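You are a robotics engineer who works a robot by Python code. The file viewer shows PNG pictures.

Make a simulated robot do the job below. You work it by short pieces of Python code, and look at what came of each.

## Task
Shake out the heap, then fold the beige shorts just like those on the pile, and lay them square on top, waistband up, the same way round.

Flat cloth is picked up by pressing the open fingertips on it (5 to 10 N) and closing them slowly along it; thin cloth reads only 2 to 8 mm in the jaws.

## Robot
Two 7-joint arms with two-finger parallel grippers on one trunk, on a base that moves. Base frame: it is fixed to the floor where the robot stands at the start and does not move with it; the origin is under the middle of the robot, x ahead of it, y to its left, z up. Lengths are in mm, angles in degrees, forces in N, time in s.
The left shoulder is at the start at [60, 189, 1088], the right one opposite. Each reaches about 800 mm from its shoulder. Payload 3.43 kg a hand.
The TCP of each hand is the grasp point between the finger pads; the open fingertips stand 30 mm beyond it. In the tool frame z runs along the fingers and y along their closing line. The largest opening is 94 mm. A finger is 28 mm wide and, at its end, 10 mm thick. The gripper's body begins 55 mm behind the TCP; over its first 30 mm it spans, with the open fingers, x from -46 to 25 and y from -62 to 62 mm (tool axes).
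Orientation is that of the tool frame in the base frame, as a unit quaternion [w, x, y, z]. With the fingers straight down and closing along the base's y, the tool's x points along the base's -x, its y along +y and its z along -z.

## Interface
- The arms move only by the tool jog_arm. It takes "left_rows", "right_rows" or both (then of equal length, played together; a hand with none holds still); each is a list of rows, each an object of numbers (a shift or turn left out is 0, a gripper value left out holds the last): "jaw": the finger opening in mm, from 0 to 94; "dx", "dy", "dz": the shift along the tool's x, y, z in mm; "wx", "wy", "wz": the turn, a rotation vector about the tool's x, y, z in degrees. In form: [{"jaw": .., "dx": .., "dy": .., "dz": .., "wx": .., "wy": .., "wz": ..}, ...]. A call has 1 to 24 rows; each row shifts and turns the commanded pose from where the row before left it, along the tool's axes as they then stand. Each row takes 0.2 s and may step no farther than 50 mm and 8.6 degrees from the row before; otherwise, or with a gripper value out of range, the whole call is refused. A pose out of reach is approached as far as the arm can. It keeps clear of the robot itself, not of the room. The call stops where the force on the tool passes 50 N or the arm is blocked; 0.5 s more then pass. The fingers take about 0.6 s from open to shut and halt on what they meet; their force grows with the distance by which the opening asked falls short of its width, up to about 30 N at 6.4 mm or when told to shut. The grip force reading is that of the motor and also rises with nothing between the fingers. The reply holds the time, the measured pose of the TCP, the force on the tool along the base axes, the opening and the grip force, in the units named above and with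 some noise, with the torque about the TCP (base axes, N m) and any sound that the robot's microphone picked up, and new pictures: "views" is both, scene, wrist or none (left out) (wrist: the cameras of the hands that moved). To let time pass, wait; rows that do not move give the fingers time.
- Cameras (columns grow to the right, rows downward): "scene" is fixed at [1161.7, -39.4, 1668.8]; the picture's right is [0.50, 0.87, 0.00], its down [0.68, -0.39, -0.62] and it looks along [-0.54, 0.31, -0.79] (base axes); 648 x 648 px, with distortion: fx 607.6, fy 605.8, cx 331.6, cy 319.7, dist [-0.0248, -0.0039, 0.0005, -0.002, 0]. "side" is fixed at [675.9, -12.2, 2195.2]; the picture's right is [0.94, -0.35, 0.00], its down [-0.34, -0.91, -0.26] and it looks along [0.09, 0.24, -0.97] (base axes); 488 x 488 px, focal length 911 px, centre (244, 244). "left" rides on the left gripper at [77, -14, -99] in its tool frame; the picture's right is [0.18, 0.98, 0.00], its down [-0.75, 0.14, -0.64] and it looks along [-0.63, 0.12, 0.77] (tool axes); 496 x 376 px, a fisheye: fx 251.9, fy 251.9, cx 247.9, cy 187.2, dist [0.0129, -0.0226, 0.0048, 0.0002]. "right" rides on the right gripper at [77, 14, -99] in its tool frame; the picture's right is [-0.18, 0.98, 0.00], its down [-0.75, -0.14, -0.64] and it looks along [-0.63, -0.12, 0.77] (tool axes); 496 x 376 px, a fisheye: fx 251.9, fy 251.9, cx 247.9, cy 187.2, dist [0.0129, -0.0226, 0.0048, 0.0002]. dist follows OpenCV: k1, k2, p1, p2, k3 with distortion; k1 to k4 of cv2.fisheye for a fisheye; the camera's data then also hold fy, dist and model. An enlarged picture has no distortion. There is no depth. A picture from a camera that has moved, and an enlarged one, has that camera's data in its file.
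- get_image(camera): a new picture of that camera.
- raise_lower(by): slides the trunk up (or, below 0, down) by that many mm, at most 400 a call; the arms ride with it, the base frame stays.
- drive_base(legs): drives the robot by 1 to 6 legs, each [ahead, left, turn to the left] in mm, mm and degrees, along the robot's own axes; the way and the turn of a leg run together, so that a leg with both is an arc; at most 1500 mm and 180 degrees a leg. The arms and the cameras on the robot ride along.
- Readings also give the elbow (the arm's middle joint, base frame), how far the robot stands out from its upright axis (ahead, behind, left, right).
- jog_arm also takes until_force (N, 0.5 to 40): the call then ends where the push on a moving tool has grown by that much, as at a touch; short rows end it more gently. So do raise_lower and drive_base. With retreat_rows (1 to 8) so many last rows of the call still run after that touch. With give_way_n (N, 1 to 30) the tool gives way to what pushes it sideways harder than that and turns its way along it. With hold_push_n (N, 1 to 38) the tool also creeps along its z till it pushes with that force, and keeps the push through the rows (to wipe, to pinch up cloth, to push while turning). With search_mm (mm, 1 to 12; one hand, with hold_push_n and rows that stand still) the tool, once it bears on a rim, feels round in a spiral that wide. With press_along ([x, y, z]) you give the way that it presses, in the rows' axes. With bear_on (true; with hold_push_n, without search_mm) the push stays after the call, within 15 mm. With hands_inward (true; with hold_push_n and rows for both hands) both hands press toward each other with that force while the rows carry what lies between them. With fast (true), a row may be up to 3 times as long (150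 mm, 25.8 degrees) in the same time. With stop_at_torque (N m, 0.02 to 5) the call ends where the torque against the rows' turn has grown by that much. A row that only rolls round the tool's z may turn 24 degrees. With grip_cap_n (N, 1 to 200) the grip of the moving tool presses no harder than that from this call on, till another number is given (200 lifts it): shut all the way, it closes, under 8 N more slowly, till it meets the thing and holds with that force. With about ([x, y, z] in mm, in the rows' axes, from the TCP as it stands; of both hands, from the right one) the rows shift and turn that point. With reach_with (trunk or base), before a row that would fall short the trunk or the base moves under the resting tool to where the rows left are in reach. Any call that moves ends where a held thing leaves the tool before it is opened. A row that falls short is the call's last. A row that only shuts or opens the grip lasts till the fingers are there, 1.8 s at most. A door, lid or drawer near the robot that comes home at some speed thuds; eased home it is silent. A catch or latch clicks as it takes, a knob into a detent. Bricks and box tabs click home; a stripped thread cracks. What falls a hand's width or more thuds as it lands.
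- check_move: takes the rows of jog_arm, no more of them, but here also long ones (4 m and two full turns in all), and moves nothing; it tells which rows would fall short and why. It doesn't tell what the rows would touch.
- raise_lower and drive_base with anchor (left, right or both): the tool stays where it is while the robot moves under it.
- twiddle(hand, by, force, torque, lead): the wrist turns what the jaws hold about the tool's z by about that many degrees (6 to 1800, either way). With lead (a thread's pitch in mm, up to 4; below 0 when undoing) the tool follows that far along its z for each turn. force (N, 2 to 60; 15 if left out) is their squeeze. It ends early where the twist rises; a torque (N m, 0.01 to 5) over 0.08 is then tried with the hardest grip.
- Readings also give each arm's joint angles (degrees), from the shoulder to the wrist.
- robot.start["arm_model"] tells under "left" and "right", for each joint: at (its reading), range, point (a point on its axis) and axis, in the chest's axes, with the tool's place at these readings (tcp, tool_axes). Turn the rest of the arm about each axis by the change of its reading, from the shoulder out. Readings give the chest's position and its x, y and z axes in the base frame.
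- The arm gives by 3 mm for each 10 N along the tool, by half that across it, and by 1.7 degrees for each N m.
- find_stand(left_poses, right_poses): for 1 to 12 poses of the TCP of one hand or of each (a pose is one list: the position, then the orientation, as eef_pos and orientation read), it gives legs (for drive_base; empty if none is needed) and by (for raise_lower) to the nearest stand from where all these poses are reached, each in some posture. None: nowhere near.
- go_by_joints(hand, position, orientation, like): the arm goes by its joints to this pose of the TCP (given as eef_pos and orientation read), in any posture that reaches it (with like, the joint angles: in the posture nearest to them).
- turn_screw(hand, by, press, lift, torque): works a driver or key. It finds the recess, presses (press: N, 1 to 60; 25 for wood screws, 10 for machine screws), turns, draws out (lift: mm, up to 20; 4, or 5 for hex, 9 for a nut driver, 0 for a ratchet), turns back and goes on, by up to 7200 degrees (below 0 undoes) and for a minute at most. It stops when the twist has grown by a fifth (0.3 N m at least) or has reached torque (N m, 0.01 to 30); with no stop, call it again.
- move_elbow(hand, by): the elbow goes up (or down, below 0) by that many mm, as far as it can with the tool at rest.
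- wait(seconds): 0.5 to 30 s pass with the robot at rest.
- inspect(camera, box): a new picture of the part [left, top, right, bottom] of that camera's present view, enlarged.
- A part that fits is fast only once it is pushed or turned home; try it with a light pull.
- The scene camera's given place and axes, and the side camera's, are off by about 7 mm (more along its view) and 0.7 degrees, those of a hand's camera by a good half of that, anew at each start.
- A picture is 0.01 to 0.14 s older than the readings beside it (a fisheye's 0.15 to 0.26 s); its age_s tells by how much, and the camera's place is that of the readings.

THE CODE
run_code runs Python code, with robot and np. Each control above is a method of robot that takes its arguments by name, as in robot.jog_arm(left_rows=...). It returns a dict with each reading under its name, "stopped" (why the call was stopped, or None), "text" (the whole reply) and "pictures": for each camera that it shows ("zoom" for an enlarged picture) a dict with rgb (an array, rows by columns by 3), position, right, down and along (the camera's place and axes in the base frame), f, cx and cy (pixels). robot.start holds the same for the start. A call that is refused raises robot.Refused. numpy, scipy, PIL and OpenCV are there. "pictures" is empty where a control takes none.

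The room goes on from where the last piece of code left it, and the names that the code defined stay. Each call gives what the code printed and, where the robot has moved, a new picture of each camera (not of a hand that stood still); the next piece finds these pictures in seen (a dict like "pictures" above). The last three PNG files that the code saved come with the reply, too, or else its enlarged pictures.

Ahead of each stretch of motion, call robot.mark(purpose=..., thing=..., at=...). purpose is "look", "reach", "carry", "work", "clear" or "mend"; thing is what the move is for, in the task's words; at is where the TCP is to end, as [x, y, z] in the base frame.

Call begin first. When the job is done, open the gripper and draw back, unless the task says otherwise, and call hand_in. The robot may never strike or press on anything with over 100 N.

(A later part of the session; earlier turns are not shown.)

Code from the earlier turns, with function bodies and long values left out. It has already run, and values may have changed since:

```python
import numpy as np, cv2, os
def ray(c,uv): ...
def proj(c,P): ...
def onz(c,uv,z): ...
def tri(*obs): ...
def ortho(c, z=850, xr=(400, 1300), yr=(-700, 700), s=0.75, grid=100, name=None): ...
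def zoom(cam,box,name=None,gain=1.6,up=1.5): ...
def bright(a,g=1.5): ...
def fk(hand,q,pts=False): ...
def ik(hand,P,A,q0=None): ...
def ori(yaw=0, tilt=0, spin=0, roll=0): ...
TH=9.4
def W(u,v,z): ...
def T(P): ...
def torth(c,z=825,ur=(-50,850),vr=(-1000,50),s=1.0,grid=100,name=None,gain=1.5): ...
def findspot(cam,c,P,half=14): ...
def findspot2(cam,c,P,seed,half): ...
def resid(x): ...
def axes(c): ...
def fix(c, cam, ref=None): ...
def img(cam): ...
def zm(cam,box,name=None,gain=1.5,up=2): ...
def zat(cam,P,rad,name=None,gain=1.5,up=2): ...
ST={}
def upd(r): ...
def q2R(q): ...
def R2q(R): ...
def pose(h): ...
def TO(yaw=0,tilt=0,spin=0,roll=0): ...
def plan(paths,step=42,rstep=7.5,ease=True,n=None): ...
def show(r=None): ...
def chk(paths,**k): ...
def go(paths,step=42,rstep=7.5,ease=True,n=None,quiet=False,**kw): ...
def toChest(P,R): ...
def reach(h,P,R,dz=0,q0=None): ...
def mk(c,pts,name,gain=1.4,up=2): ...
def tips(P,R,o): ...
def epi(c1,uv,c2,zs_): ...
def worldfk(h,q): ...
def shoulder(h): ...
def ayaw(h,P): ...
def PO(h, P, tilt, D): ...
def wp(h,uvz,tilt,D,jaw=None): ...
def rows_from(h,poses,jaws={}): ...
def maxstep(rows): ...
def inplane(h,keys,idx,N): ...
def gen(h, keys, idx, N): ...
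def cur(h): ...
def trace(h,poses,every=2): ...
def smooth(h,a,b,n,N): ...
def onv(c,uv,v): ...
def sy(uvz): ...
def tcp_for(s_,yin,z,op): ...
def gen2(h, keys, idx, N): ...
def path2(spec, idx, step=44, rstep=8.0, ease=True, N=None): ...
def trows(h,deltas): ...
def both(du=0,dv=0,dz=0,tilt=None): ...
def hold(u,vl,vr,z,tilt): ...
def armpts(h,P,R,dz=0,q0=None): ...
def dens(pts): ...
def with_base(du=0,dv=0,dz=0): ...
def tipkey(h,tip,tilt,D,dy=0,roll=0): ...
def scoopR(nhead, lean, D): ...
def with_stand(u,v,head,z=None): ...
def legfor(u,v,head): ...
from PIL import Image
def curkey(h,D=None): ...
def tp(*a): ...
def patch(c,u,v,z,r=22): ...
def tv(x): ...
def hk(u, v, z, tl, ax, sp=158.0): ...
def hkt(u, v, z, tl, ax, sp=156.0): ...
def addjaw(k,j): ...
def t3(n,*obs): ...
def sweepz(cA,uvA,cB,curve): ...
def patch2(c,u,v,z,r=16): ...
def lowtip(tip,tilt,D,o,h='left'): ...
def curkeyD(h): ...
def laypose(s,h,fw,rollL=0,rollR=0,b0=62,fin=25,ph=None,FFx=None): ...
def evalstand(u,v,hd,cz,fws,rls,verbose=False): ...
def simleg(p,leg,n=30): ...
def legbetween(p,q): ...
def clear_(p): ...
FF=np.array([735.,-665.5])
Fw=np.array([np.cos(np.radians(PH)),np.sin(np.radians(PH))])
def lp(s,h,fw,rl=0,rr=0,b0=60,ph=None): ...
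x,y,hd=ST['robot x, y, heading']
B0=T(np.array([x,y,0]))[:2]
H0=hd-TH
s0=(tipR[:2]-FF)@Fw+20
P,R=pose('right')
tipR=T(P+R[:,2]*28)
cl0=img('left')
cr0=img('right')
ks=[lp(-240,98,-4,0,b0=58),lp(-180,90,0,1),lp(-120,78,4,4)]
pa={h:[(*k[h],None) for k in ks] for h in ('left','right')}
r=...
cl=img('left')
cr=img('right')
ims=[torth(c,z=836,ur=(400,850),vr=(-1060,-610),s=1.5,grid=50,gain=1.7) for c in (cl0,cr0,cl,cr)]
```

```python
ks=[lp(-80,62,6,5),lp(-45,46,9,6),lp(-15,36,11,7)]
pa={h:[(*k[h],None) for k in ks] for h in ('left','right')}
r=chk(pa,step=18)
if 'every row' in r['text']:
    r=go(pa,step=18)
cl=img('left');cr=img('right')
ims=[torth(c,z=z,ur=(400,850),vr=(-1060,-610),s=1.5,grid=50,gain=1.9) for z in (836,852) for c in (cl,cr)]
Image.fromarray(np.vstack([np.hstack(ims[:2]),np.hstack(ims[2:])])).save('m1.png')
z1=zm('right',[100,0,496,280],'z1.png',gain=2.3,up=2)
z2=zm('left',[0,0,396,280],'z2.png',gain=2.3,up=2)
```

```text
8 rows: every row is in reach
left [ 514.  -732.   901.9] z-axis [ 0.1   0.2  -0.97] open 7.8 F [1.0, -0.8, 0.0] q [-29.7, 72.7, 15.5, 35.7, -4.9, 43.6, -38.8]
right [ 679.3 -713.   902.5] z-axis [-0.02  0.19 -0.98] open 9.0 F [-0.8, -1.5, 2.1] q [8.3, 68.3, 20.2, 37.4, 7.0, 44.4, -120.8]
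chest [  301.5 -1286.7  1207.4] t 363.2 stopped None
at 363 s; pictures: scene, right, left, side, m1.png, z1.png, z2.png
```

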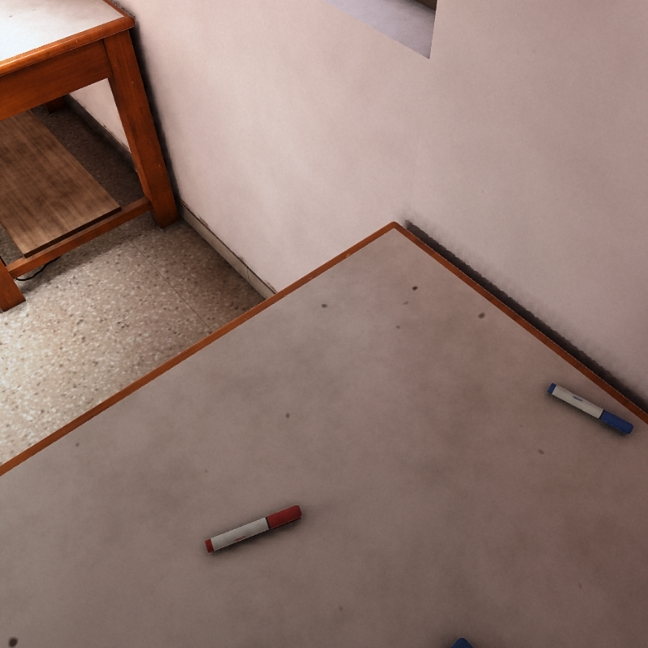

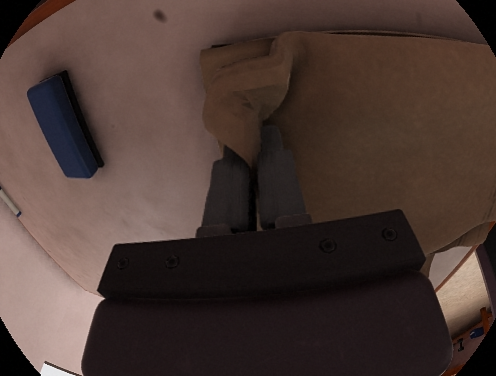

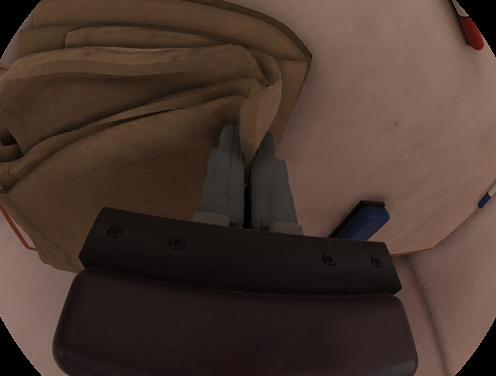

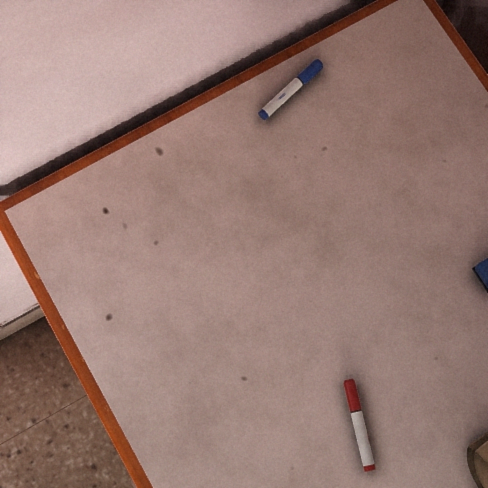

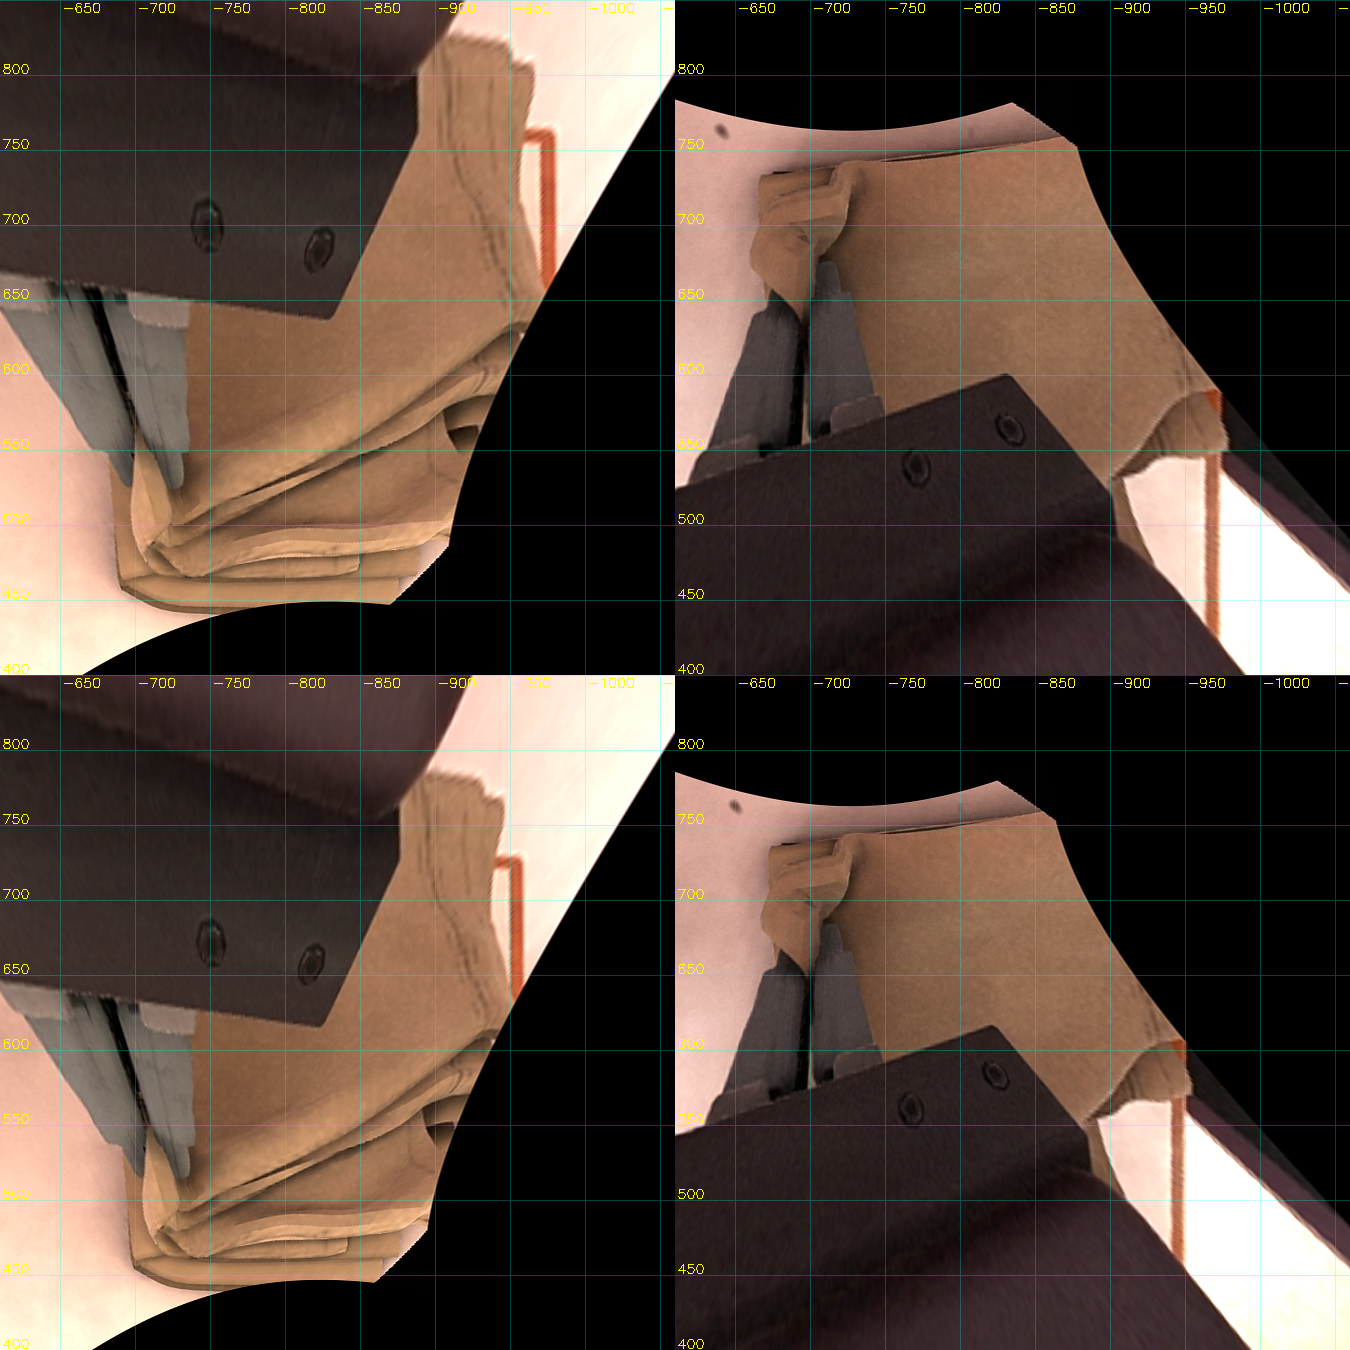

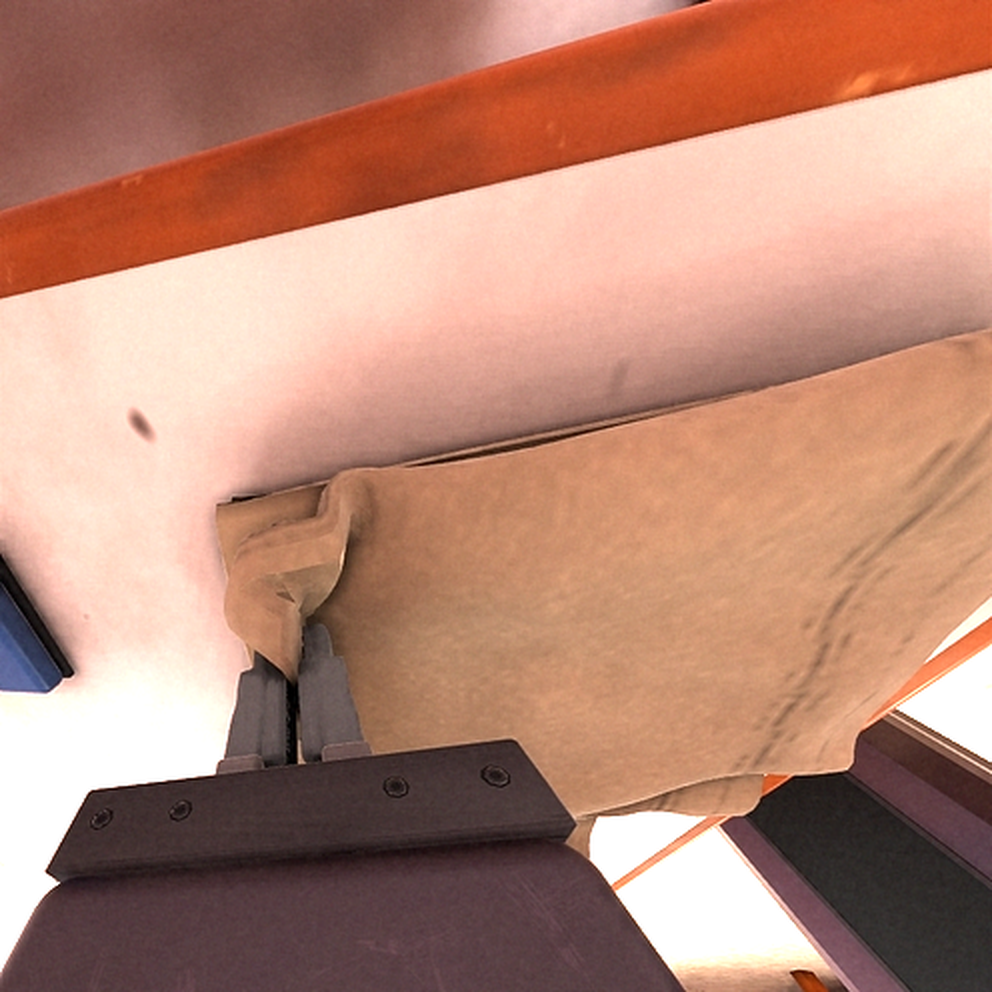

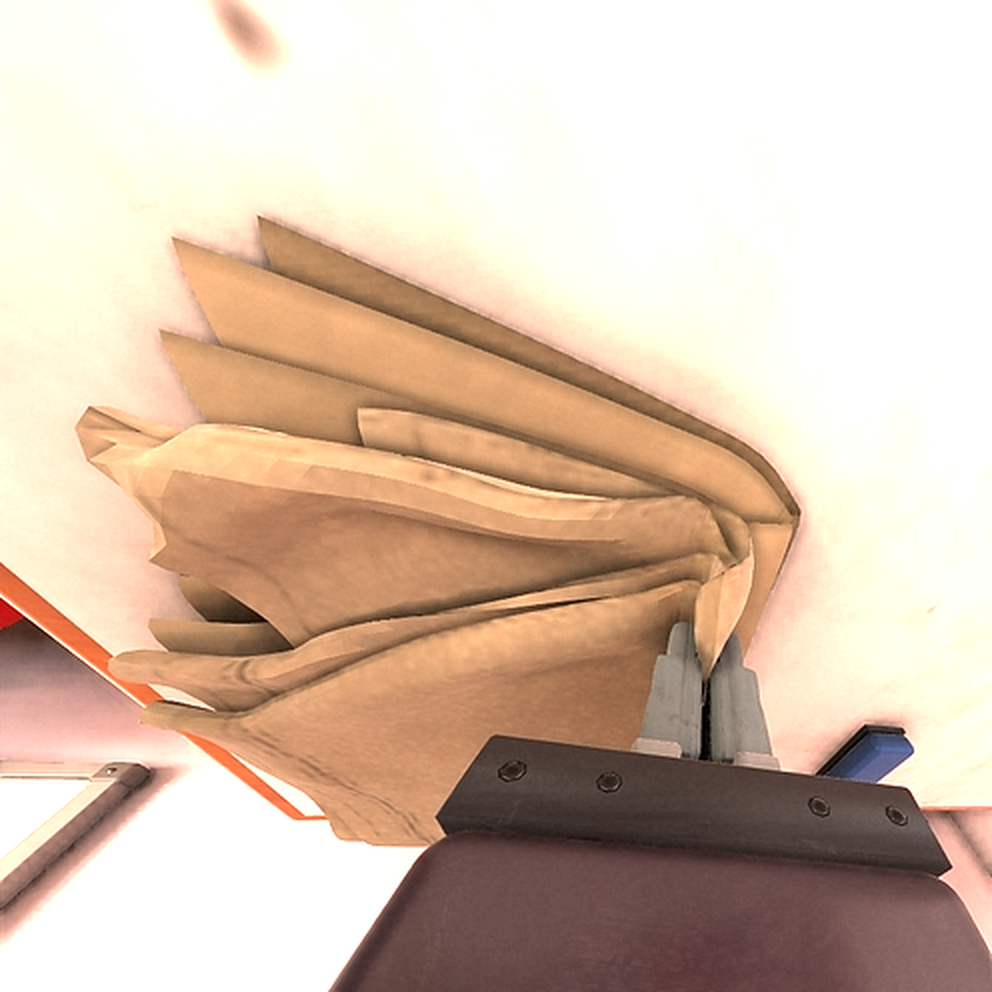

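```python
def sb(p): d=np.array(p[:2])-FF;return round(d@Fw,1),round(d@np.array([-Fw[1],Fw[0]]),1)
p=t3('outer waist corner',(z1,(855/2,762/2)),(z2,(141/2,712/2)));print(sb(p))
p=t3('inner waist corner',(z1,(760/2,800/2)),(z2,(110/2,665/2)));print(sb(p))
print('pile wb near',sb((572,-952)),'far',sb((765,-933)),'fold near',sb((462,-690)))
for z in (850,860,870): print(z,[sb(T(onz(z2,(x/2,y/2),z))) for x,y in [(322,820),(340,838),(205,733),(80,420),(360,408),(750,545)]],[sb(T(onz(z1,(x/2,y/2),z))) for x,y in [(935,660),(355,468),(228,590)]])
```

```text
outer waist corner [ 617.2 -967.3  849.4] [0.3 0.3]
(np.float64(-287.0), np.float64(150.2))
inner waist corner [ 583.7 -954.9  850.9] [0.5 0.5]
(np.float64(-271.0), np.float64(182.2))
pile wb near (np.float64(-266.9), np.float64(193.5)) far (np.float64(-269.2), np.float64(-0.5)) fold near (np.float64(5.6), np.float64(274.0))
850 [(np.float64(-278.7), np.float64(30.7)), (np.float64(-283.8), np.float64(-2.6)), (np.float64(-274.1), np.float64(135.1)), (np.float64(-210.8), np.float64(270.8)), (np.float64(-144.2), np.float64(286.1)), (np.float64(-18.0), np.float64(265.7))] [(np.float64(-271.1), np.float64(92.1)), (np.float64(-64.0), np.float64(-2.4)), (np.float64(-1.6), np.float64(35.9))]
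860 [(np.float64(-264.0), np.float64(51.2)), (np.float64(-268.7), np.float64(20.2)), (np.float64(-259.7), np.float64(148.1)), (np.float64(-200.9), np.float64(274.1)), (np.float64(-139.1), np.float64(288.3)), (np.float64(-21.9), np.float64(269.3))] [(np.float64(-257.6), np.float64(84.7)), (np.float64(-64.5), np.float64(-3.4)), (np.float64(-6.3), np.float64(32.3))]
870 [(np.float64(-249.2), np.float64(71.6)), (np.float64(-253.6), np.float64(43.0)), (np.float64(-245.3), np.float64(161.1)), (np.float64(-191.0), np.float64(277.3)), (np.float64(-133.9), np.float64(290.4)), (np.float64(-25.7), np.float64(272.9))] [(np.float64(-244.1), np.float64(77.3)), (np.float64(-64.9), np.float64(-4.4)), (np.float64(-11.0), np.float64(28.7))]
at 363 s; pictures: none, as the robot has not moved
```

```python
ks=[lp(-3,36,12,7,b0=63)]
r=go({h:[(*k[h],None) for k in ks] for h in ('left','right')},n=2,quiet=True)
robot.mark(purpose='clear',thing='beige shorts on the pile',at=list(lp(-40,200,14,6)['right'][0]))
seq=[(lp(3,38,13,7,b0=63),20),(lp(9,39,14,7,b0=63),32),(lp(14,40,15,7,b0=63),42),(lp(26,43,16,7,b0=63),42),(lp(37,52,18,8,b0=63),42),(lp(40,72,19,8,b0=63),42),(lp(34,100,19,8,b0=62),42),(lp(20,132,19,8,b0=61),42),(lp(2,160,19,8,b0=60),42),(lp(-12,175,19,8,b0=60),42)]
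rows={}
for h in ('left','right'):
    rows[h+'_rows']=rows_from(h,[k[h] for k,_ in seq])
    for x,(_,j) in zip(rows[h+'_rows'],seq): x['jaw']=float(j)
t=robot.check_move(**rows)['text'];print(t[:400])
if 'every row' in t:
    r=upd(robot.jog_arm(**rows));print(r['stopped']);show()
cl=img('left');cr=img('right')
ims=[torth(c,z=850,ur=(400,850),vr=(-1060,-610),s=1.5,grid=50,gain=1.9) for c in (cl,cr)]
Image.fromarray(np.hstack(ims)).save('m1.png')
```

```text
every row is in reach
None
left [ 514.  -730.4 1038.9] z-axis [ 0.09  0.34 -0.94] open 41.5 F [0.2, -0.2, 0.3] q [-31.8, 49.2, 20.8, 49.0, -14.1, 43.3, -30.5]
right [ 680.5 -711.3 1037.9] z-axis [-0.04  0.32 -0.95] open 41.9 F [-0.1, 0.5, 0.1] q [9.7, 44.4, 25.8, 50.4, 12.9, 42.9, -125.7]
chest [  301.4 -1285.9  1207.3] t 366.9 stopped None
at 367 s; pictures: scene, right, left, side, m1.png
```

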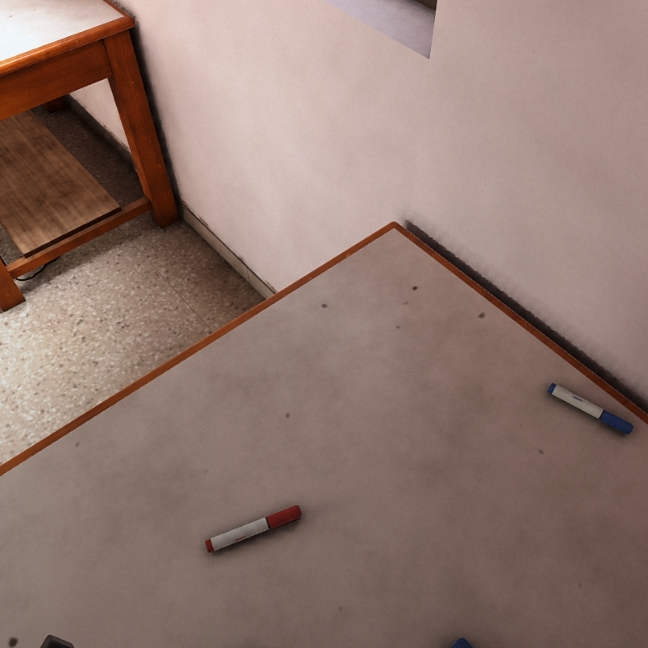

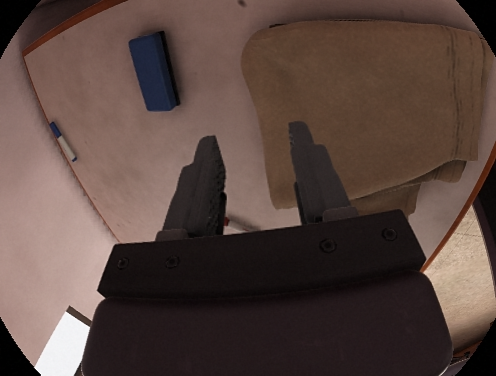

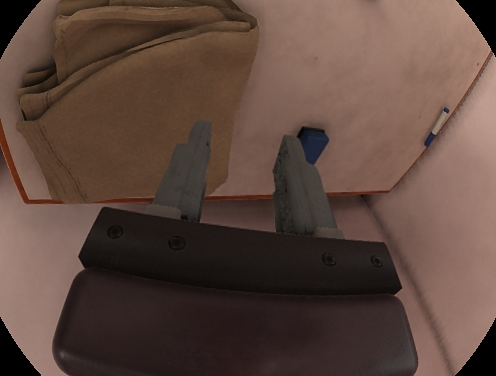

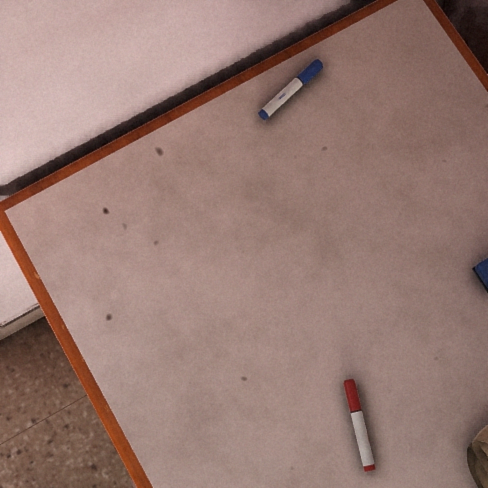

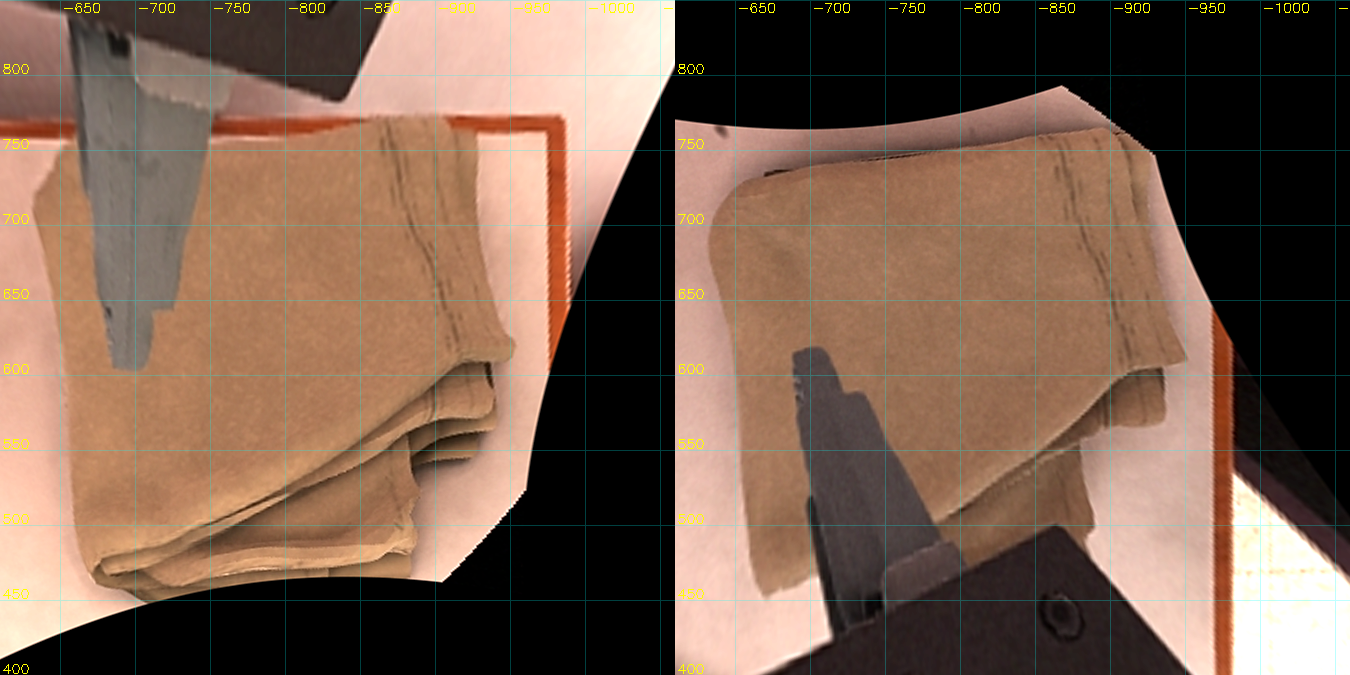

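```python
z1=zm('right',[220,0,496,240],'z1.png',gain=2.1,up=2)
z2=zm('left',[0,0,280,220],'z2.png',gain=2.1,up=2)
z3=zm('side',[438,410,488,488],'z3.png',gain=2.0,up=1.2)
```

```text
at 367 s; pictures: z1.png, z2.png, z3.png
```

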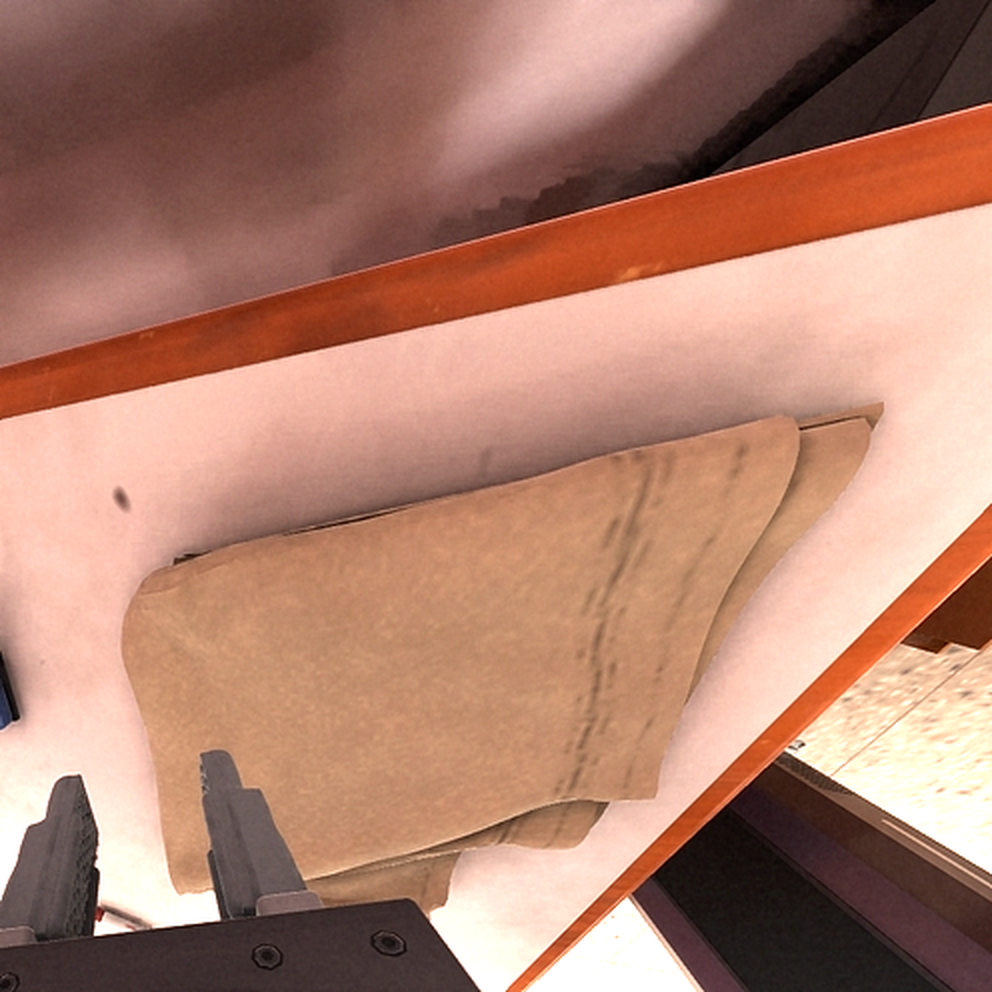

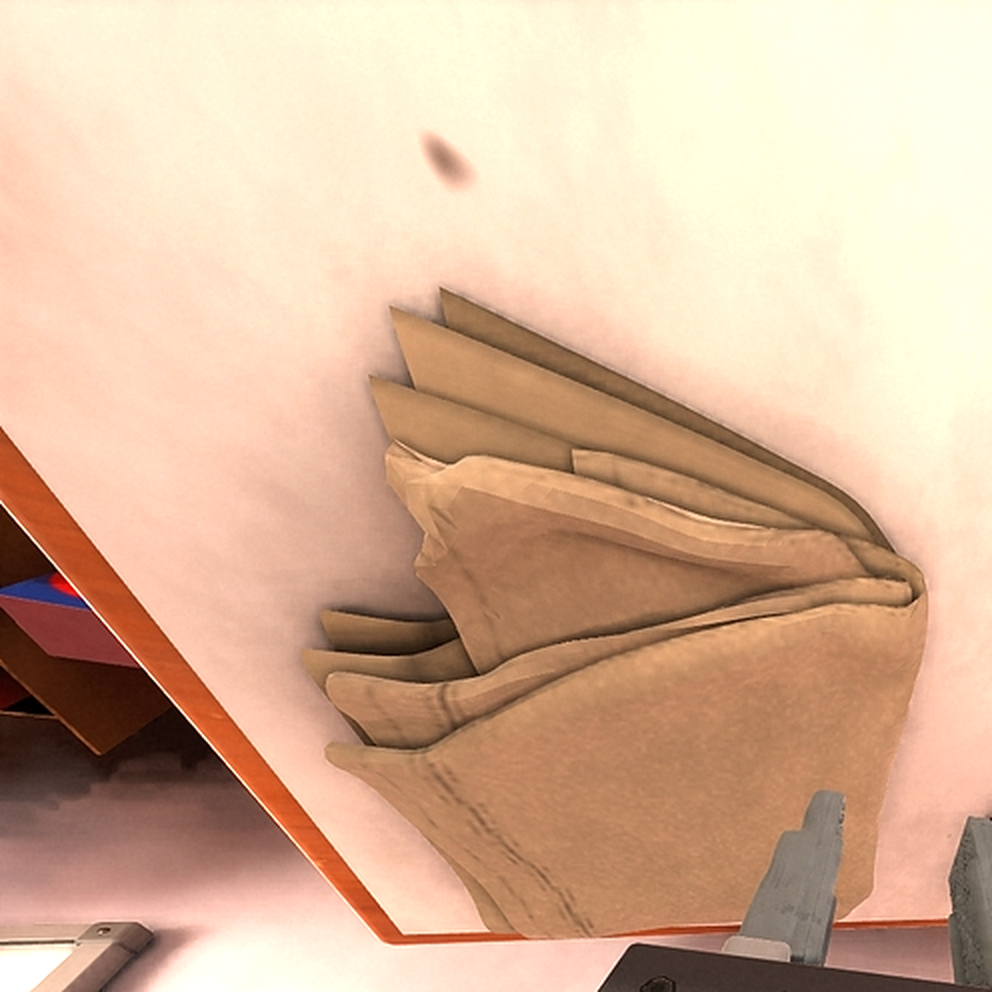

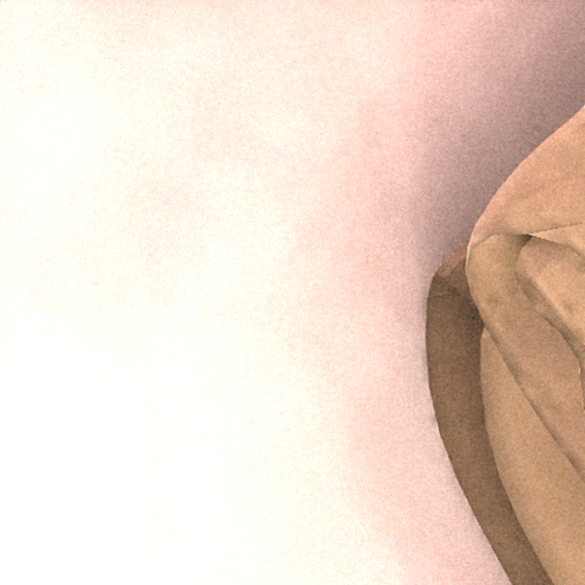

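```python
f=lambda c,x,y,z,s=2: tuple(float(t) for t in sb(T(onz(c,(x/s,y/s),z))))
print('pile wb far',f(z1,883,403,837),'pile fold far',f(z1,173,558,837),'pile wb near',f(z2,303,652,834),'pile hem',f(z2,370,377,829))
print('pack inner wb far',f(z1,868,420,843),'outer wb far',f(z1,797,420,855),'wb mid',f(z1,700,680,848))
print('pack nose R',[f(z1,x,y,848) for x,y in [(142,580),(122,640),(145,720),(162,810),(176,888)]])
print('pack nose L',[f(z2,x,y,848) for x,y in [(912,565),(928,600),(912,700),(890,790),(874,860)]])
print(sb(t3('outer waist corner',(z1,(655/2,798/2)),(z2,(328/2,750/2)))),sb(t3('inner waist corner',(z1,(583/2,840/2)),(z2,(328/2,682/2)))))
print('legs',f(z2,388,448,842),f(z2,573,452,834))
print(sb(t3('nose corner',(z2,(913/2,598/2)),(z3,(528/1.2,236/1.2)))))
print('side: nose',f(z3,560,128,848,1.2),f(z3,470,250,845,1.2),'pile corner',f(z3,437,275,834,1.2))
```

```text
pile wb far (-264.1, -0.9) pile fold far (-0.9, 1.2) pile wb near (-263.1, 191.1) pile hem (-194.1, 289.4)
pack inner wb far (-259.5, 2.6) outer wb far (-234.0, -2.4) wb mid (-258.5, 90.3)
pack nose R [(16.7, 8.1), (37.1, 39.2), (30.6, 95.6), (29.4, 178.2), (28.7, 276.3)]
pack nose L [(15.7, 275.1), (29.3, 261.2), (33.8, 204.6), (33.0, 133.6), (33.3, 58.0)]
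outer waist corner [ 612.1 -948.8  854.4] [0.5 0.5]
inner waist corner [ 577.1 -935.8  852.3] [0.6 0.6]
(np.float64(-268.1), np.float64(153.3)) (np.float64(-251.4), np.float64(186.6))
legs (-193.2, 272.7) (-134.5, 283.9)
nose corner [ 470.7 -683.6  871.6] [0.9 0.9]
(np.float64(11.1), np.float64(264.7))
side: nose (20.6, 240.1) (12.7, 268.3) pile corner (11.6, 274.0)
at 367 s; pictures: none, as the robot has not moved
```

```python
x,y,hd=ST['robot x, y, heading'];B=T(np.array(ST['chest position']))
for cz in (1207,1150,1110):
  with with_stand(B[0],B[1],hd-TH,cz):
    for fw in (16,20,24,28):
        o=lp(80,7,fw,10,0,b0=62);o2=lp(82,60,fw,10,0,b0=62)
        print(cz,fw,[reach(h,*k[h]) for k in (o,) for h in ('right','left')],[reach(h,*o2[h])[1] for h in ('right','left')])
```

```text
1207 16 [(array([   5.,  103.,  -12.,   20.,    8.,   52., -116.]), np.float64(31.1)), (array([-23., 104., -12.,  20.,  -4.,  49., -45.]), np.float64(19.3))] [np.float64(24.6), np.float64(11.7)]
1207 20 [(array([   5.,  104.,  -12.,   20.,   10.,   49., -118.]), np.float64(20.4)), (array([-24., 104., -12.,  20.,  -9.,  46., -41.]), np.float64(11.2))] [np.float64(13.0), np.float64(3.1)]
1207 24 [(array([   6.,  105.,  -12.,   20.,   13.,   46., -121.]), np.float64(10.1)), (array([-26., 105., -12.,  20., -14.,  44., -37.]), np.float64(3.8))] [np.float64(2.2), np.float64(0.0)]
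1207 28 [(array([   7.,  105.,  -12.,   20.,   17.,   43., -124.]), np.float64(0.4)), (array([-27.,  96.,  -1.,  22., -21.,  37., -29.]), np.float64(0.0))] [np.float64(0.0), np.float64(0.0)]
1150 16 [(array([   5.,   96.,  -12.,   25.,    7.,   55., -116.]), np.float64(22.7)), (array([-23.,  98., -12.,  20.,  -4.,  55., -46.]), np.float64(10.0))] [np.float64(23.1), np.float64(8.4)]
1150 20 [(array([   5.,   98.,  -12.,   20.,    9.,   55., -117.]), np.float64(11.0)), (array([-24.,  99., -12.,  20.,  -8.,  53., -42.]), np.float64(1.3))] [np.float64(9.7), np.float64(0.0)]
1150 24 [(array([   6.,   99.,  -12.,   20.,   12.,   52., -120.]), np.float64(0.1)), (array([-26.,  85.,   4.,  26., -14.,  42., -36.]), np.float64(0.0))] [np.float64(0.0), np.float64(0.0)]
1150 28 [(array([   7.,   81.,    8.,   27.,   18.,   39., -126.]), np.float64(0.0)), (array([-27.,  79.,  10.,  29., -22.,  36., -28.]), np.float64(0.0))] [np.float64(0.0), np.float64(0.0)]
1110 16 [(array([   5.,   89.,  -12.,   31.,    7.,   55., -116.]), np.float64(21.4)), (array([-23.,  91., -12.,  27.,  -4.,  55., -46.]), np.float64(7.3))] [np.float64(26.2), np.float64(10.7)]
1110 20 [(array([   5.,   91.,  -12.,   27.,    9.,   55., -117.]), np.float64(8.2)), (array([-24.,  86.,  -2.,  24.,  -8.,  52., -42.]), np.float64(0.0))] [np.float64(11.9), np.float64(0.0)]
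1110 24 [(array([   6.,   83.,    1.,   24.,   12.,   50., -120.]), np.float64(0.0)), (array([-26.,  77.,   7.,  29., -14.,  43., -36.]), np.float64(0.0))] [np.float64(0.0), np.float64(0.0)]
1110 28 [(array([   7.,   74.,   11.,   30.,   17.,   41., -125.]), np.float64(0.0)), (array([-27.,  72.,  13.,  33., -21.,  38., -29.]), np.float64(0.0))] [np.float64(0.0), np.float64(0.0)]
at 367 s; pictures: none, as the robot has not moved
```

```python
ks=[lp(45,140,24,9,0,b0=66),lp(85,86,28,10,0,b0=68)]
pa={h:[(*k[h],j) for k,j in zip(ks,(20,4))] for h in ('left','right')}
r=chk(pa,step=30)
if 'every row' in r['text']:
    robot.mark(purpose='reach',thing='folded edge of the beige shorts on the pile',at=list(lp(85,8,28,10,0,b0=68)['right'][0]))
    r=go(pa,step=30,quiet=True)
    r=upd(robot.raise_lower(by=-78));print(r['stopped']);show()
    z1=zm('right',[160,20,460,260],'z1.png',gain=2.3,up=1.6)
    z2=zm('left',[40,20,340,260],'z2.png',gain=2.3,up=1.6)
```

```text
6 rows: every row is in reach
None
left [ 495.4 -641.   871.5] z-axis [ 0.1   0.48 -0.87] open 3.1 F [0.0, -0.3, 0.3] q [-26.1, 74.3, 14.6, 28.2, -20.5, 37.6, -29.7]
right [ 660.9 -622.3  872.3] z-axis [-0.05  0.46 -0.88] open 3.7 F [0.1, 1.1, 0.6] q [6.1, 77.5, 12.3, 24.2, 16.5, 41.4, -124.4]
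chest [  300.8 -1286.4  1133.1] t 370.2 stopped None
at 370 s; pictures: scene, right, left, side, z1.png, z2.png
```

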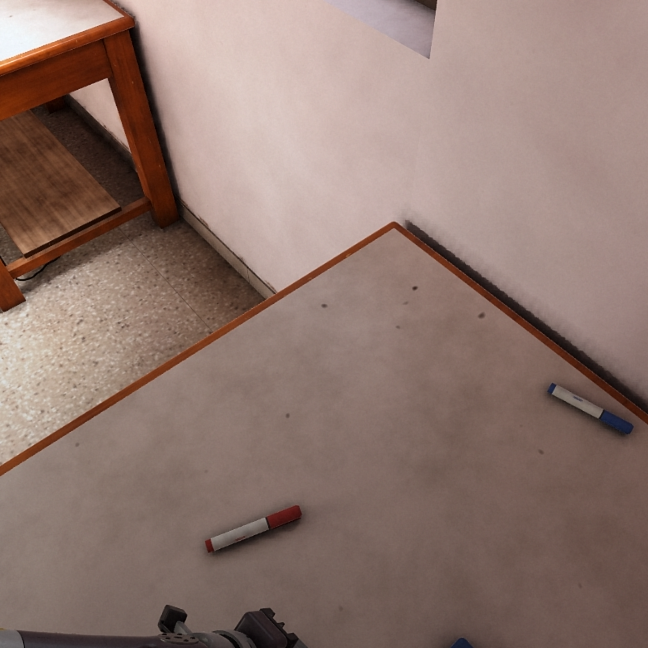

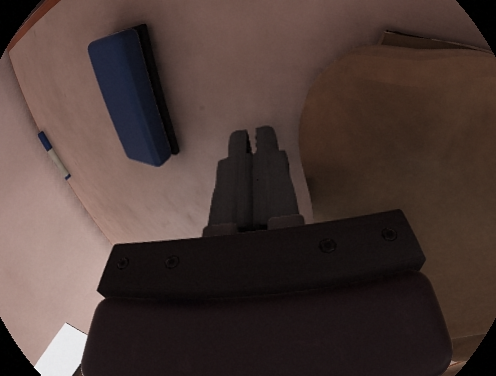

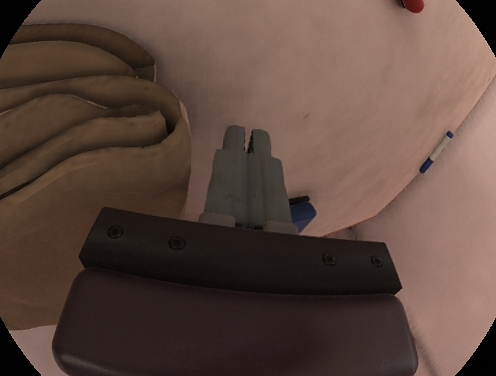

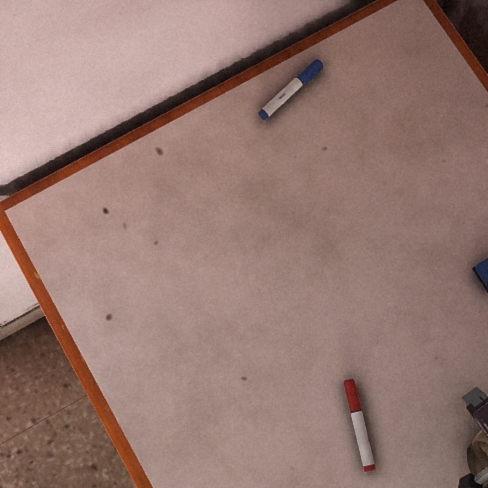

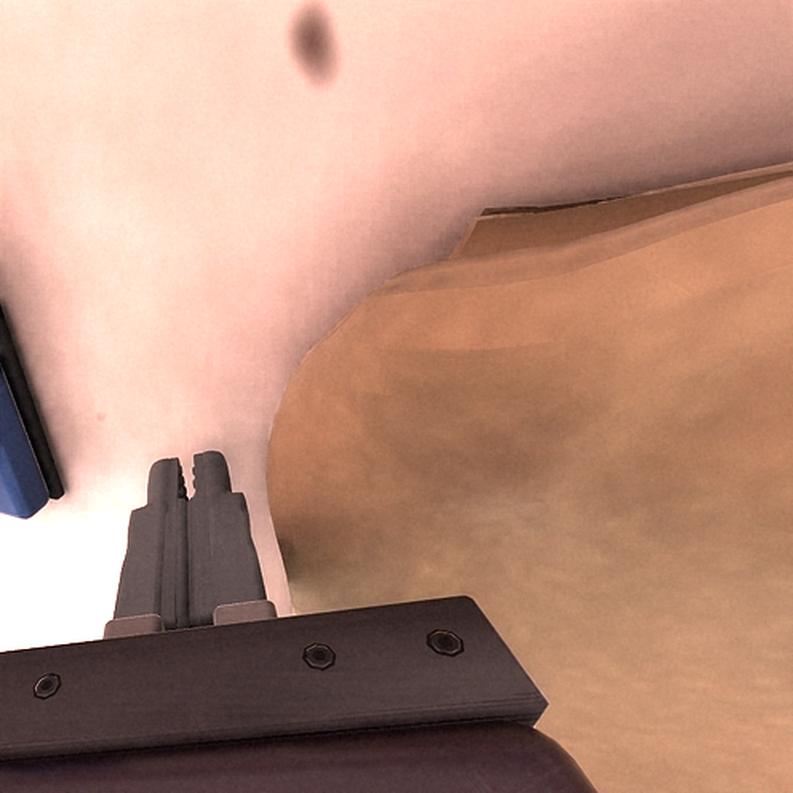

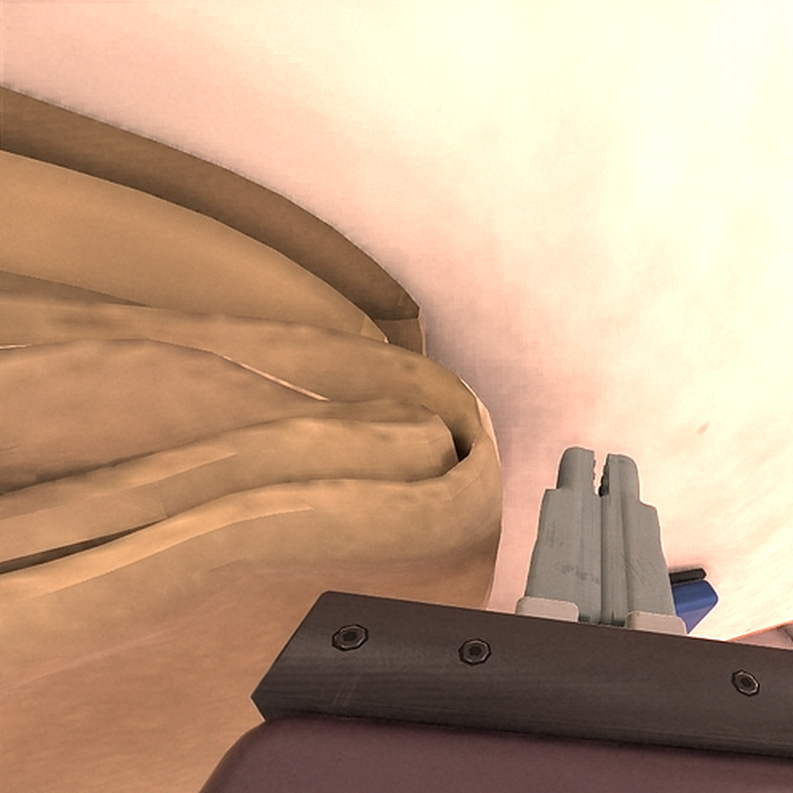

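```python
ks=[lp(68,8,25,10,0,b0=68),lp(47,8,22,10,0,b0=68)]
pa={h:[(*k[h],None) for k in ks] for h in ('left','right')}
r=chk(pa,step=7)
if 'every row' in r['text']:
    robot.mark(purpose='work',thing='square the beige shorts on the pile',at=list(ks[-1]['right'][0]))
    r=go(pa,step=7)
    z1=zm('right',[160,20,460,260],'z1.png',gain=2.3,up=1.6)
    z2=zm('left',[40,20,340,260],'z2.png',gain=2.3,up=1.6)
```

```text
6 rows: every row is in reach
left [ 497.8 -675.2  871.4] z-axis [ 0.12  0.4  -0.91] open 2.8 F [-0.4, 1.2, 2.3] q [-27.1, 66.5, 19.6, 35.7, -15.4, 36.2, -32.3]
right [ 664.7 -657.6  871. ] z-axis [-0.05  0.38 -0.93] open 3.7 F [-0.5, 2.1, 1.6] q [6.8, 67.6, 19.6, 32.5, 14.3, 40.7, -123.7]
chest [  300.9 -1286.2  1133.1] t 372.5 stopped None
at 373 s; pictures: scene, right, left, side, z1.png, z2.png
```

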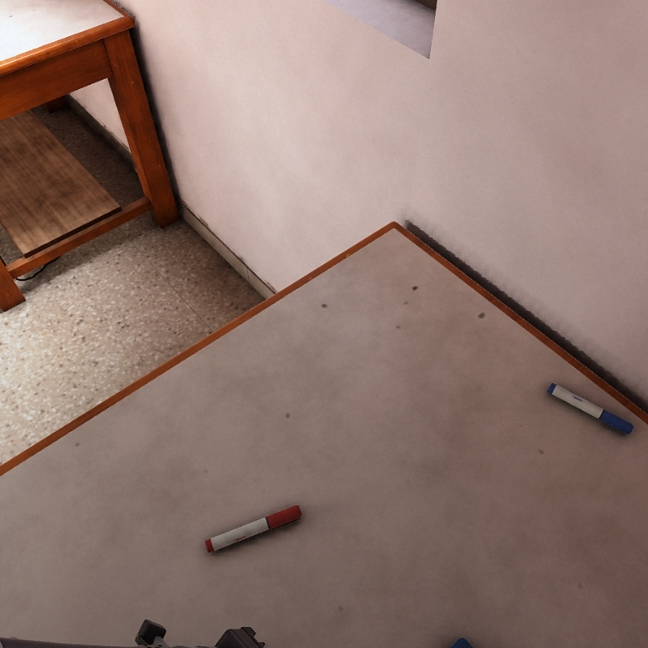

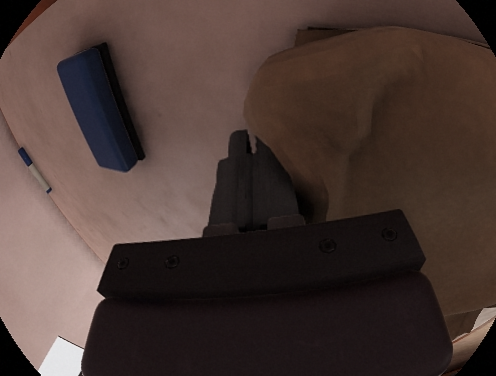

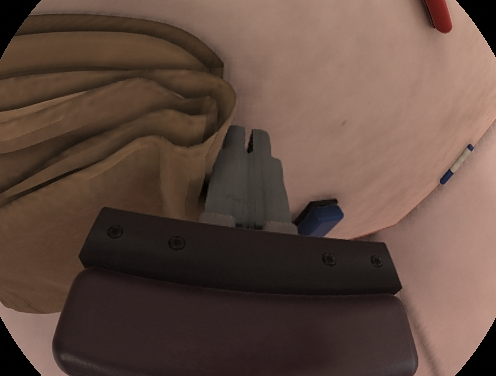

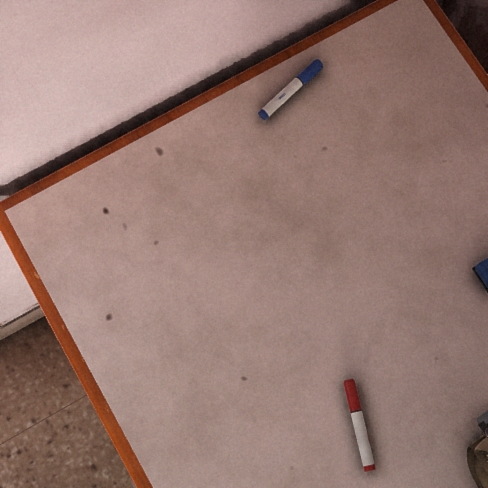

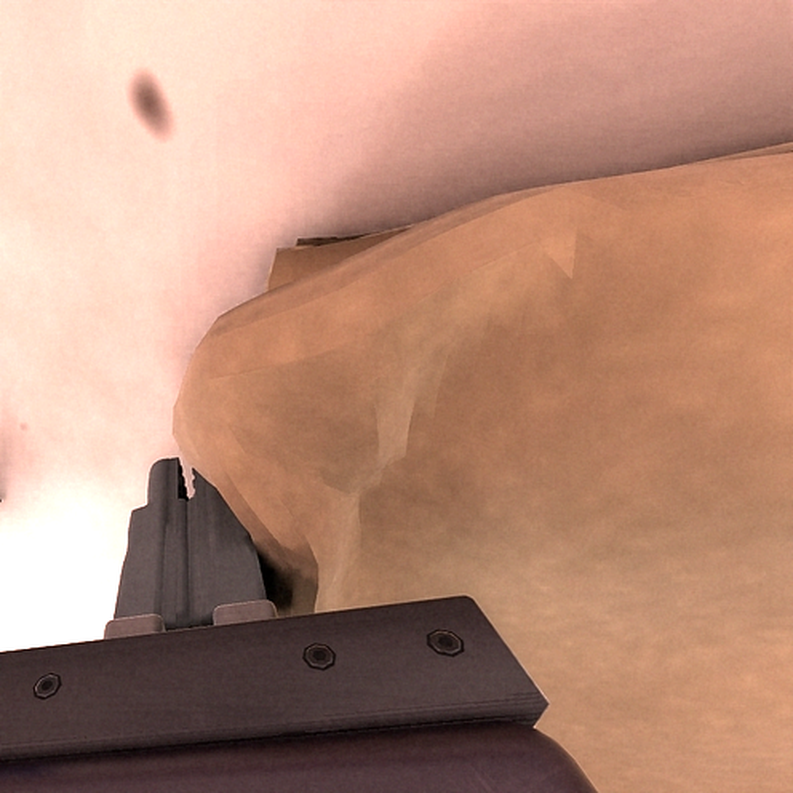

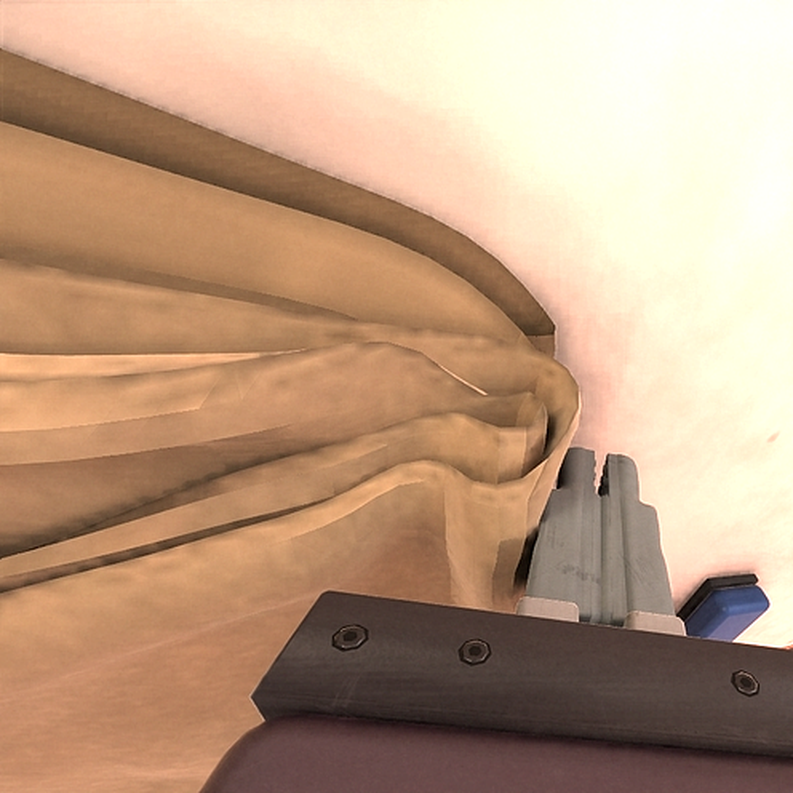

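```python
ks=[lp(64,14,24,10,0,b0=68),lp(68,45,25,10,0,b0=68),lp(45,100,25,9,0,b0=66),lp(-10,160,23,8,0,b0=62)]
pa={h:[(*k[h],j) for k,j in zip(ks,(4,4,25,50))] for h in ('left','right')}
r=chk(pa,step=22)
if 'every row' in r['text']:
    robot.mark(purpose='clear',thing='beige shorts on the pile',at=list(ks[-1]['right'][0]))
    r=go(pa,step=22)
    cl=img('left');cr=img('right')
    def outline(im,ur,vr,s):
        pts=[(735,-665.5),(764,-930),(572,-950),(548,-886),(470,-894),(464,-691)]
        q=np.array([[(vr[1]-v)*s,(ur[1]-u)*s] for u,v in pts]).astype(np.int32);cv2.polylines(im,[q],True,(0,255,0),1);return im
    ims=[outline(torth(c,z=850,ur=(400,850),vr=(-1030,-580),s=1.6,grid=50,gain=1.9),(400,850),(-1030,-580),1.6) for c in (cl,cr)]
    Image.fromarray(np.hstack(ims)).save('m1.png')
    z1=zm('right',[220,0,496,240],'z1.png',gain=2.1,up=2)
    z2=zm('left',[0,0,280,220],'z2.png',gain=2.1,up=2)
```

```text
10 rows: every row is in reach
left [ 511.2 -730.7 1022.3] z-axis [ 0.09  0.41 -0.91] open 50.2 F [0.2, 0.1, 0.1] q [-32.7, 41.7, 22.3, 50.2, -18.0, 46.0, -27.7]
right [ 678.1 -712.8 1023.7] z-axis [-0.04  0.39 -0.92] open 49.9 F [-0.1, 1.2, 0.4] q [10.1, 35.8, 27.7, 52.3, 14.6, 44.4, -126.3]
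chest [  301.  -1286.6  1133.1] t 375.1 stopped None
at 375 s; pictures: scene, right, left, side, m1.png, z1.png, z2.png
```

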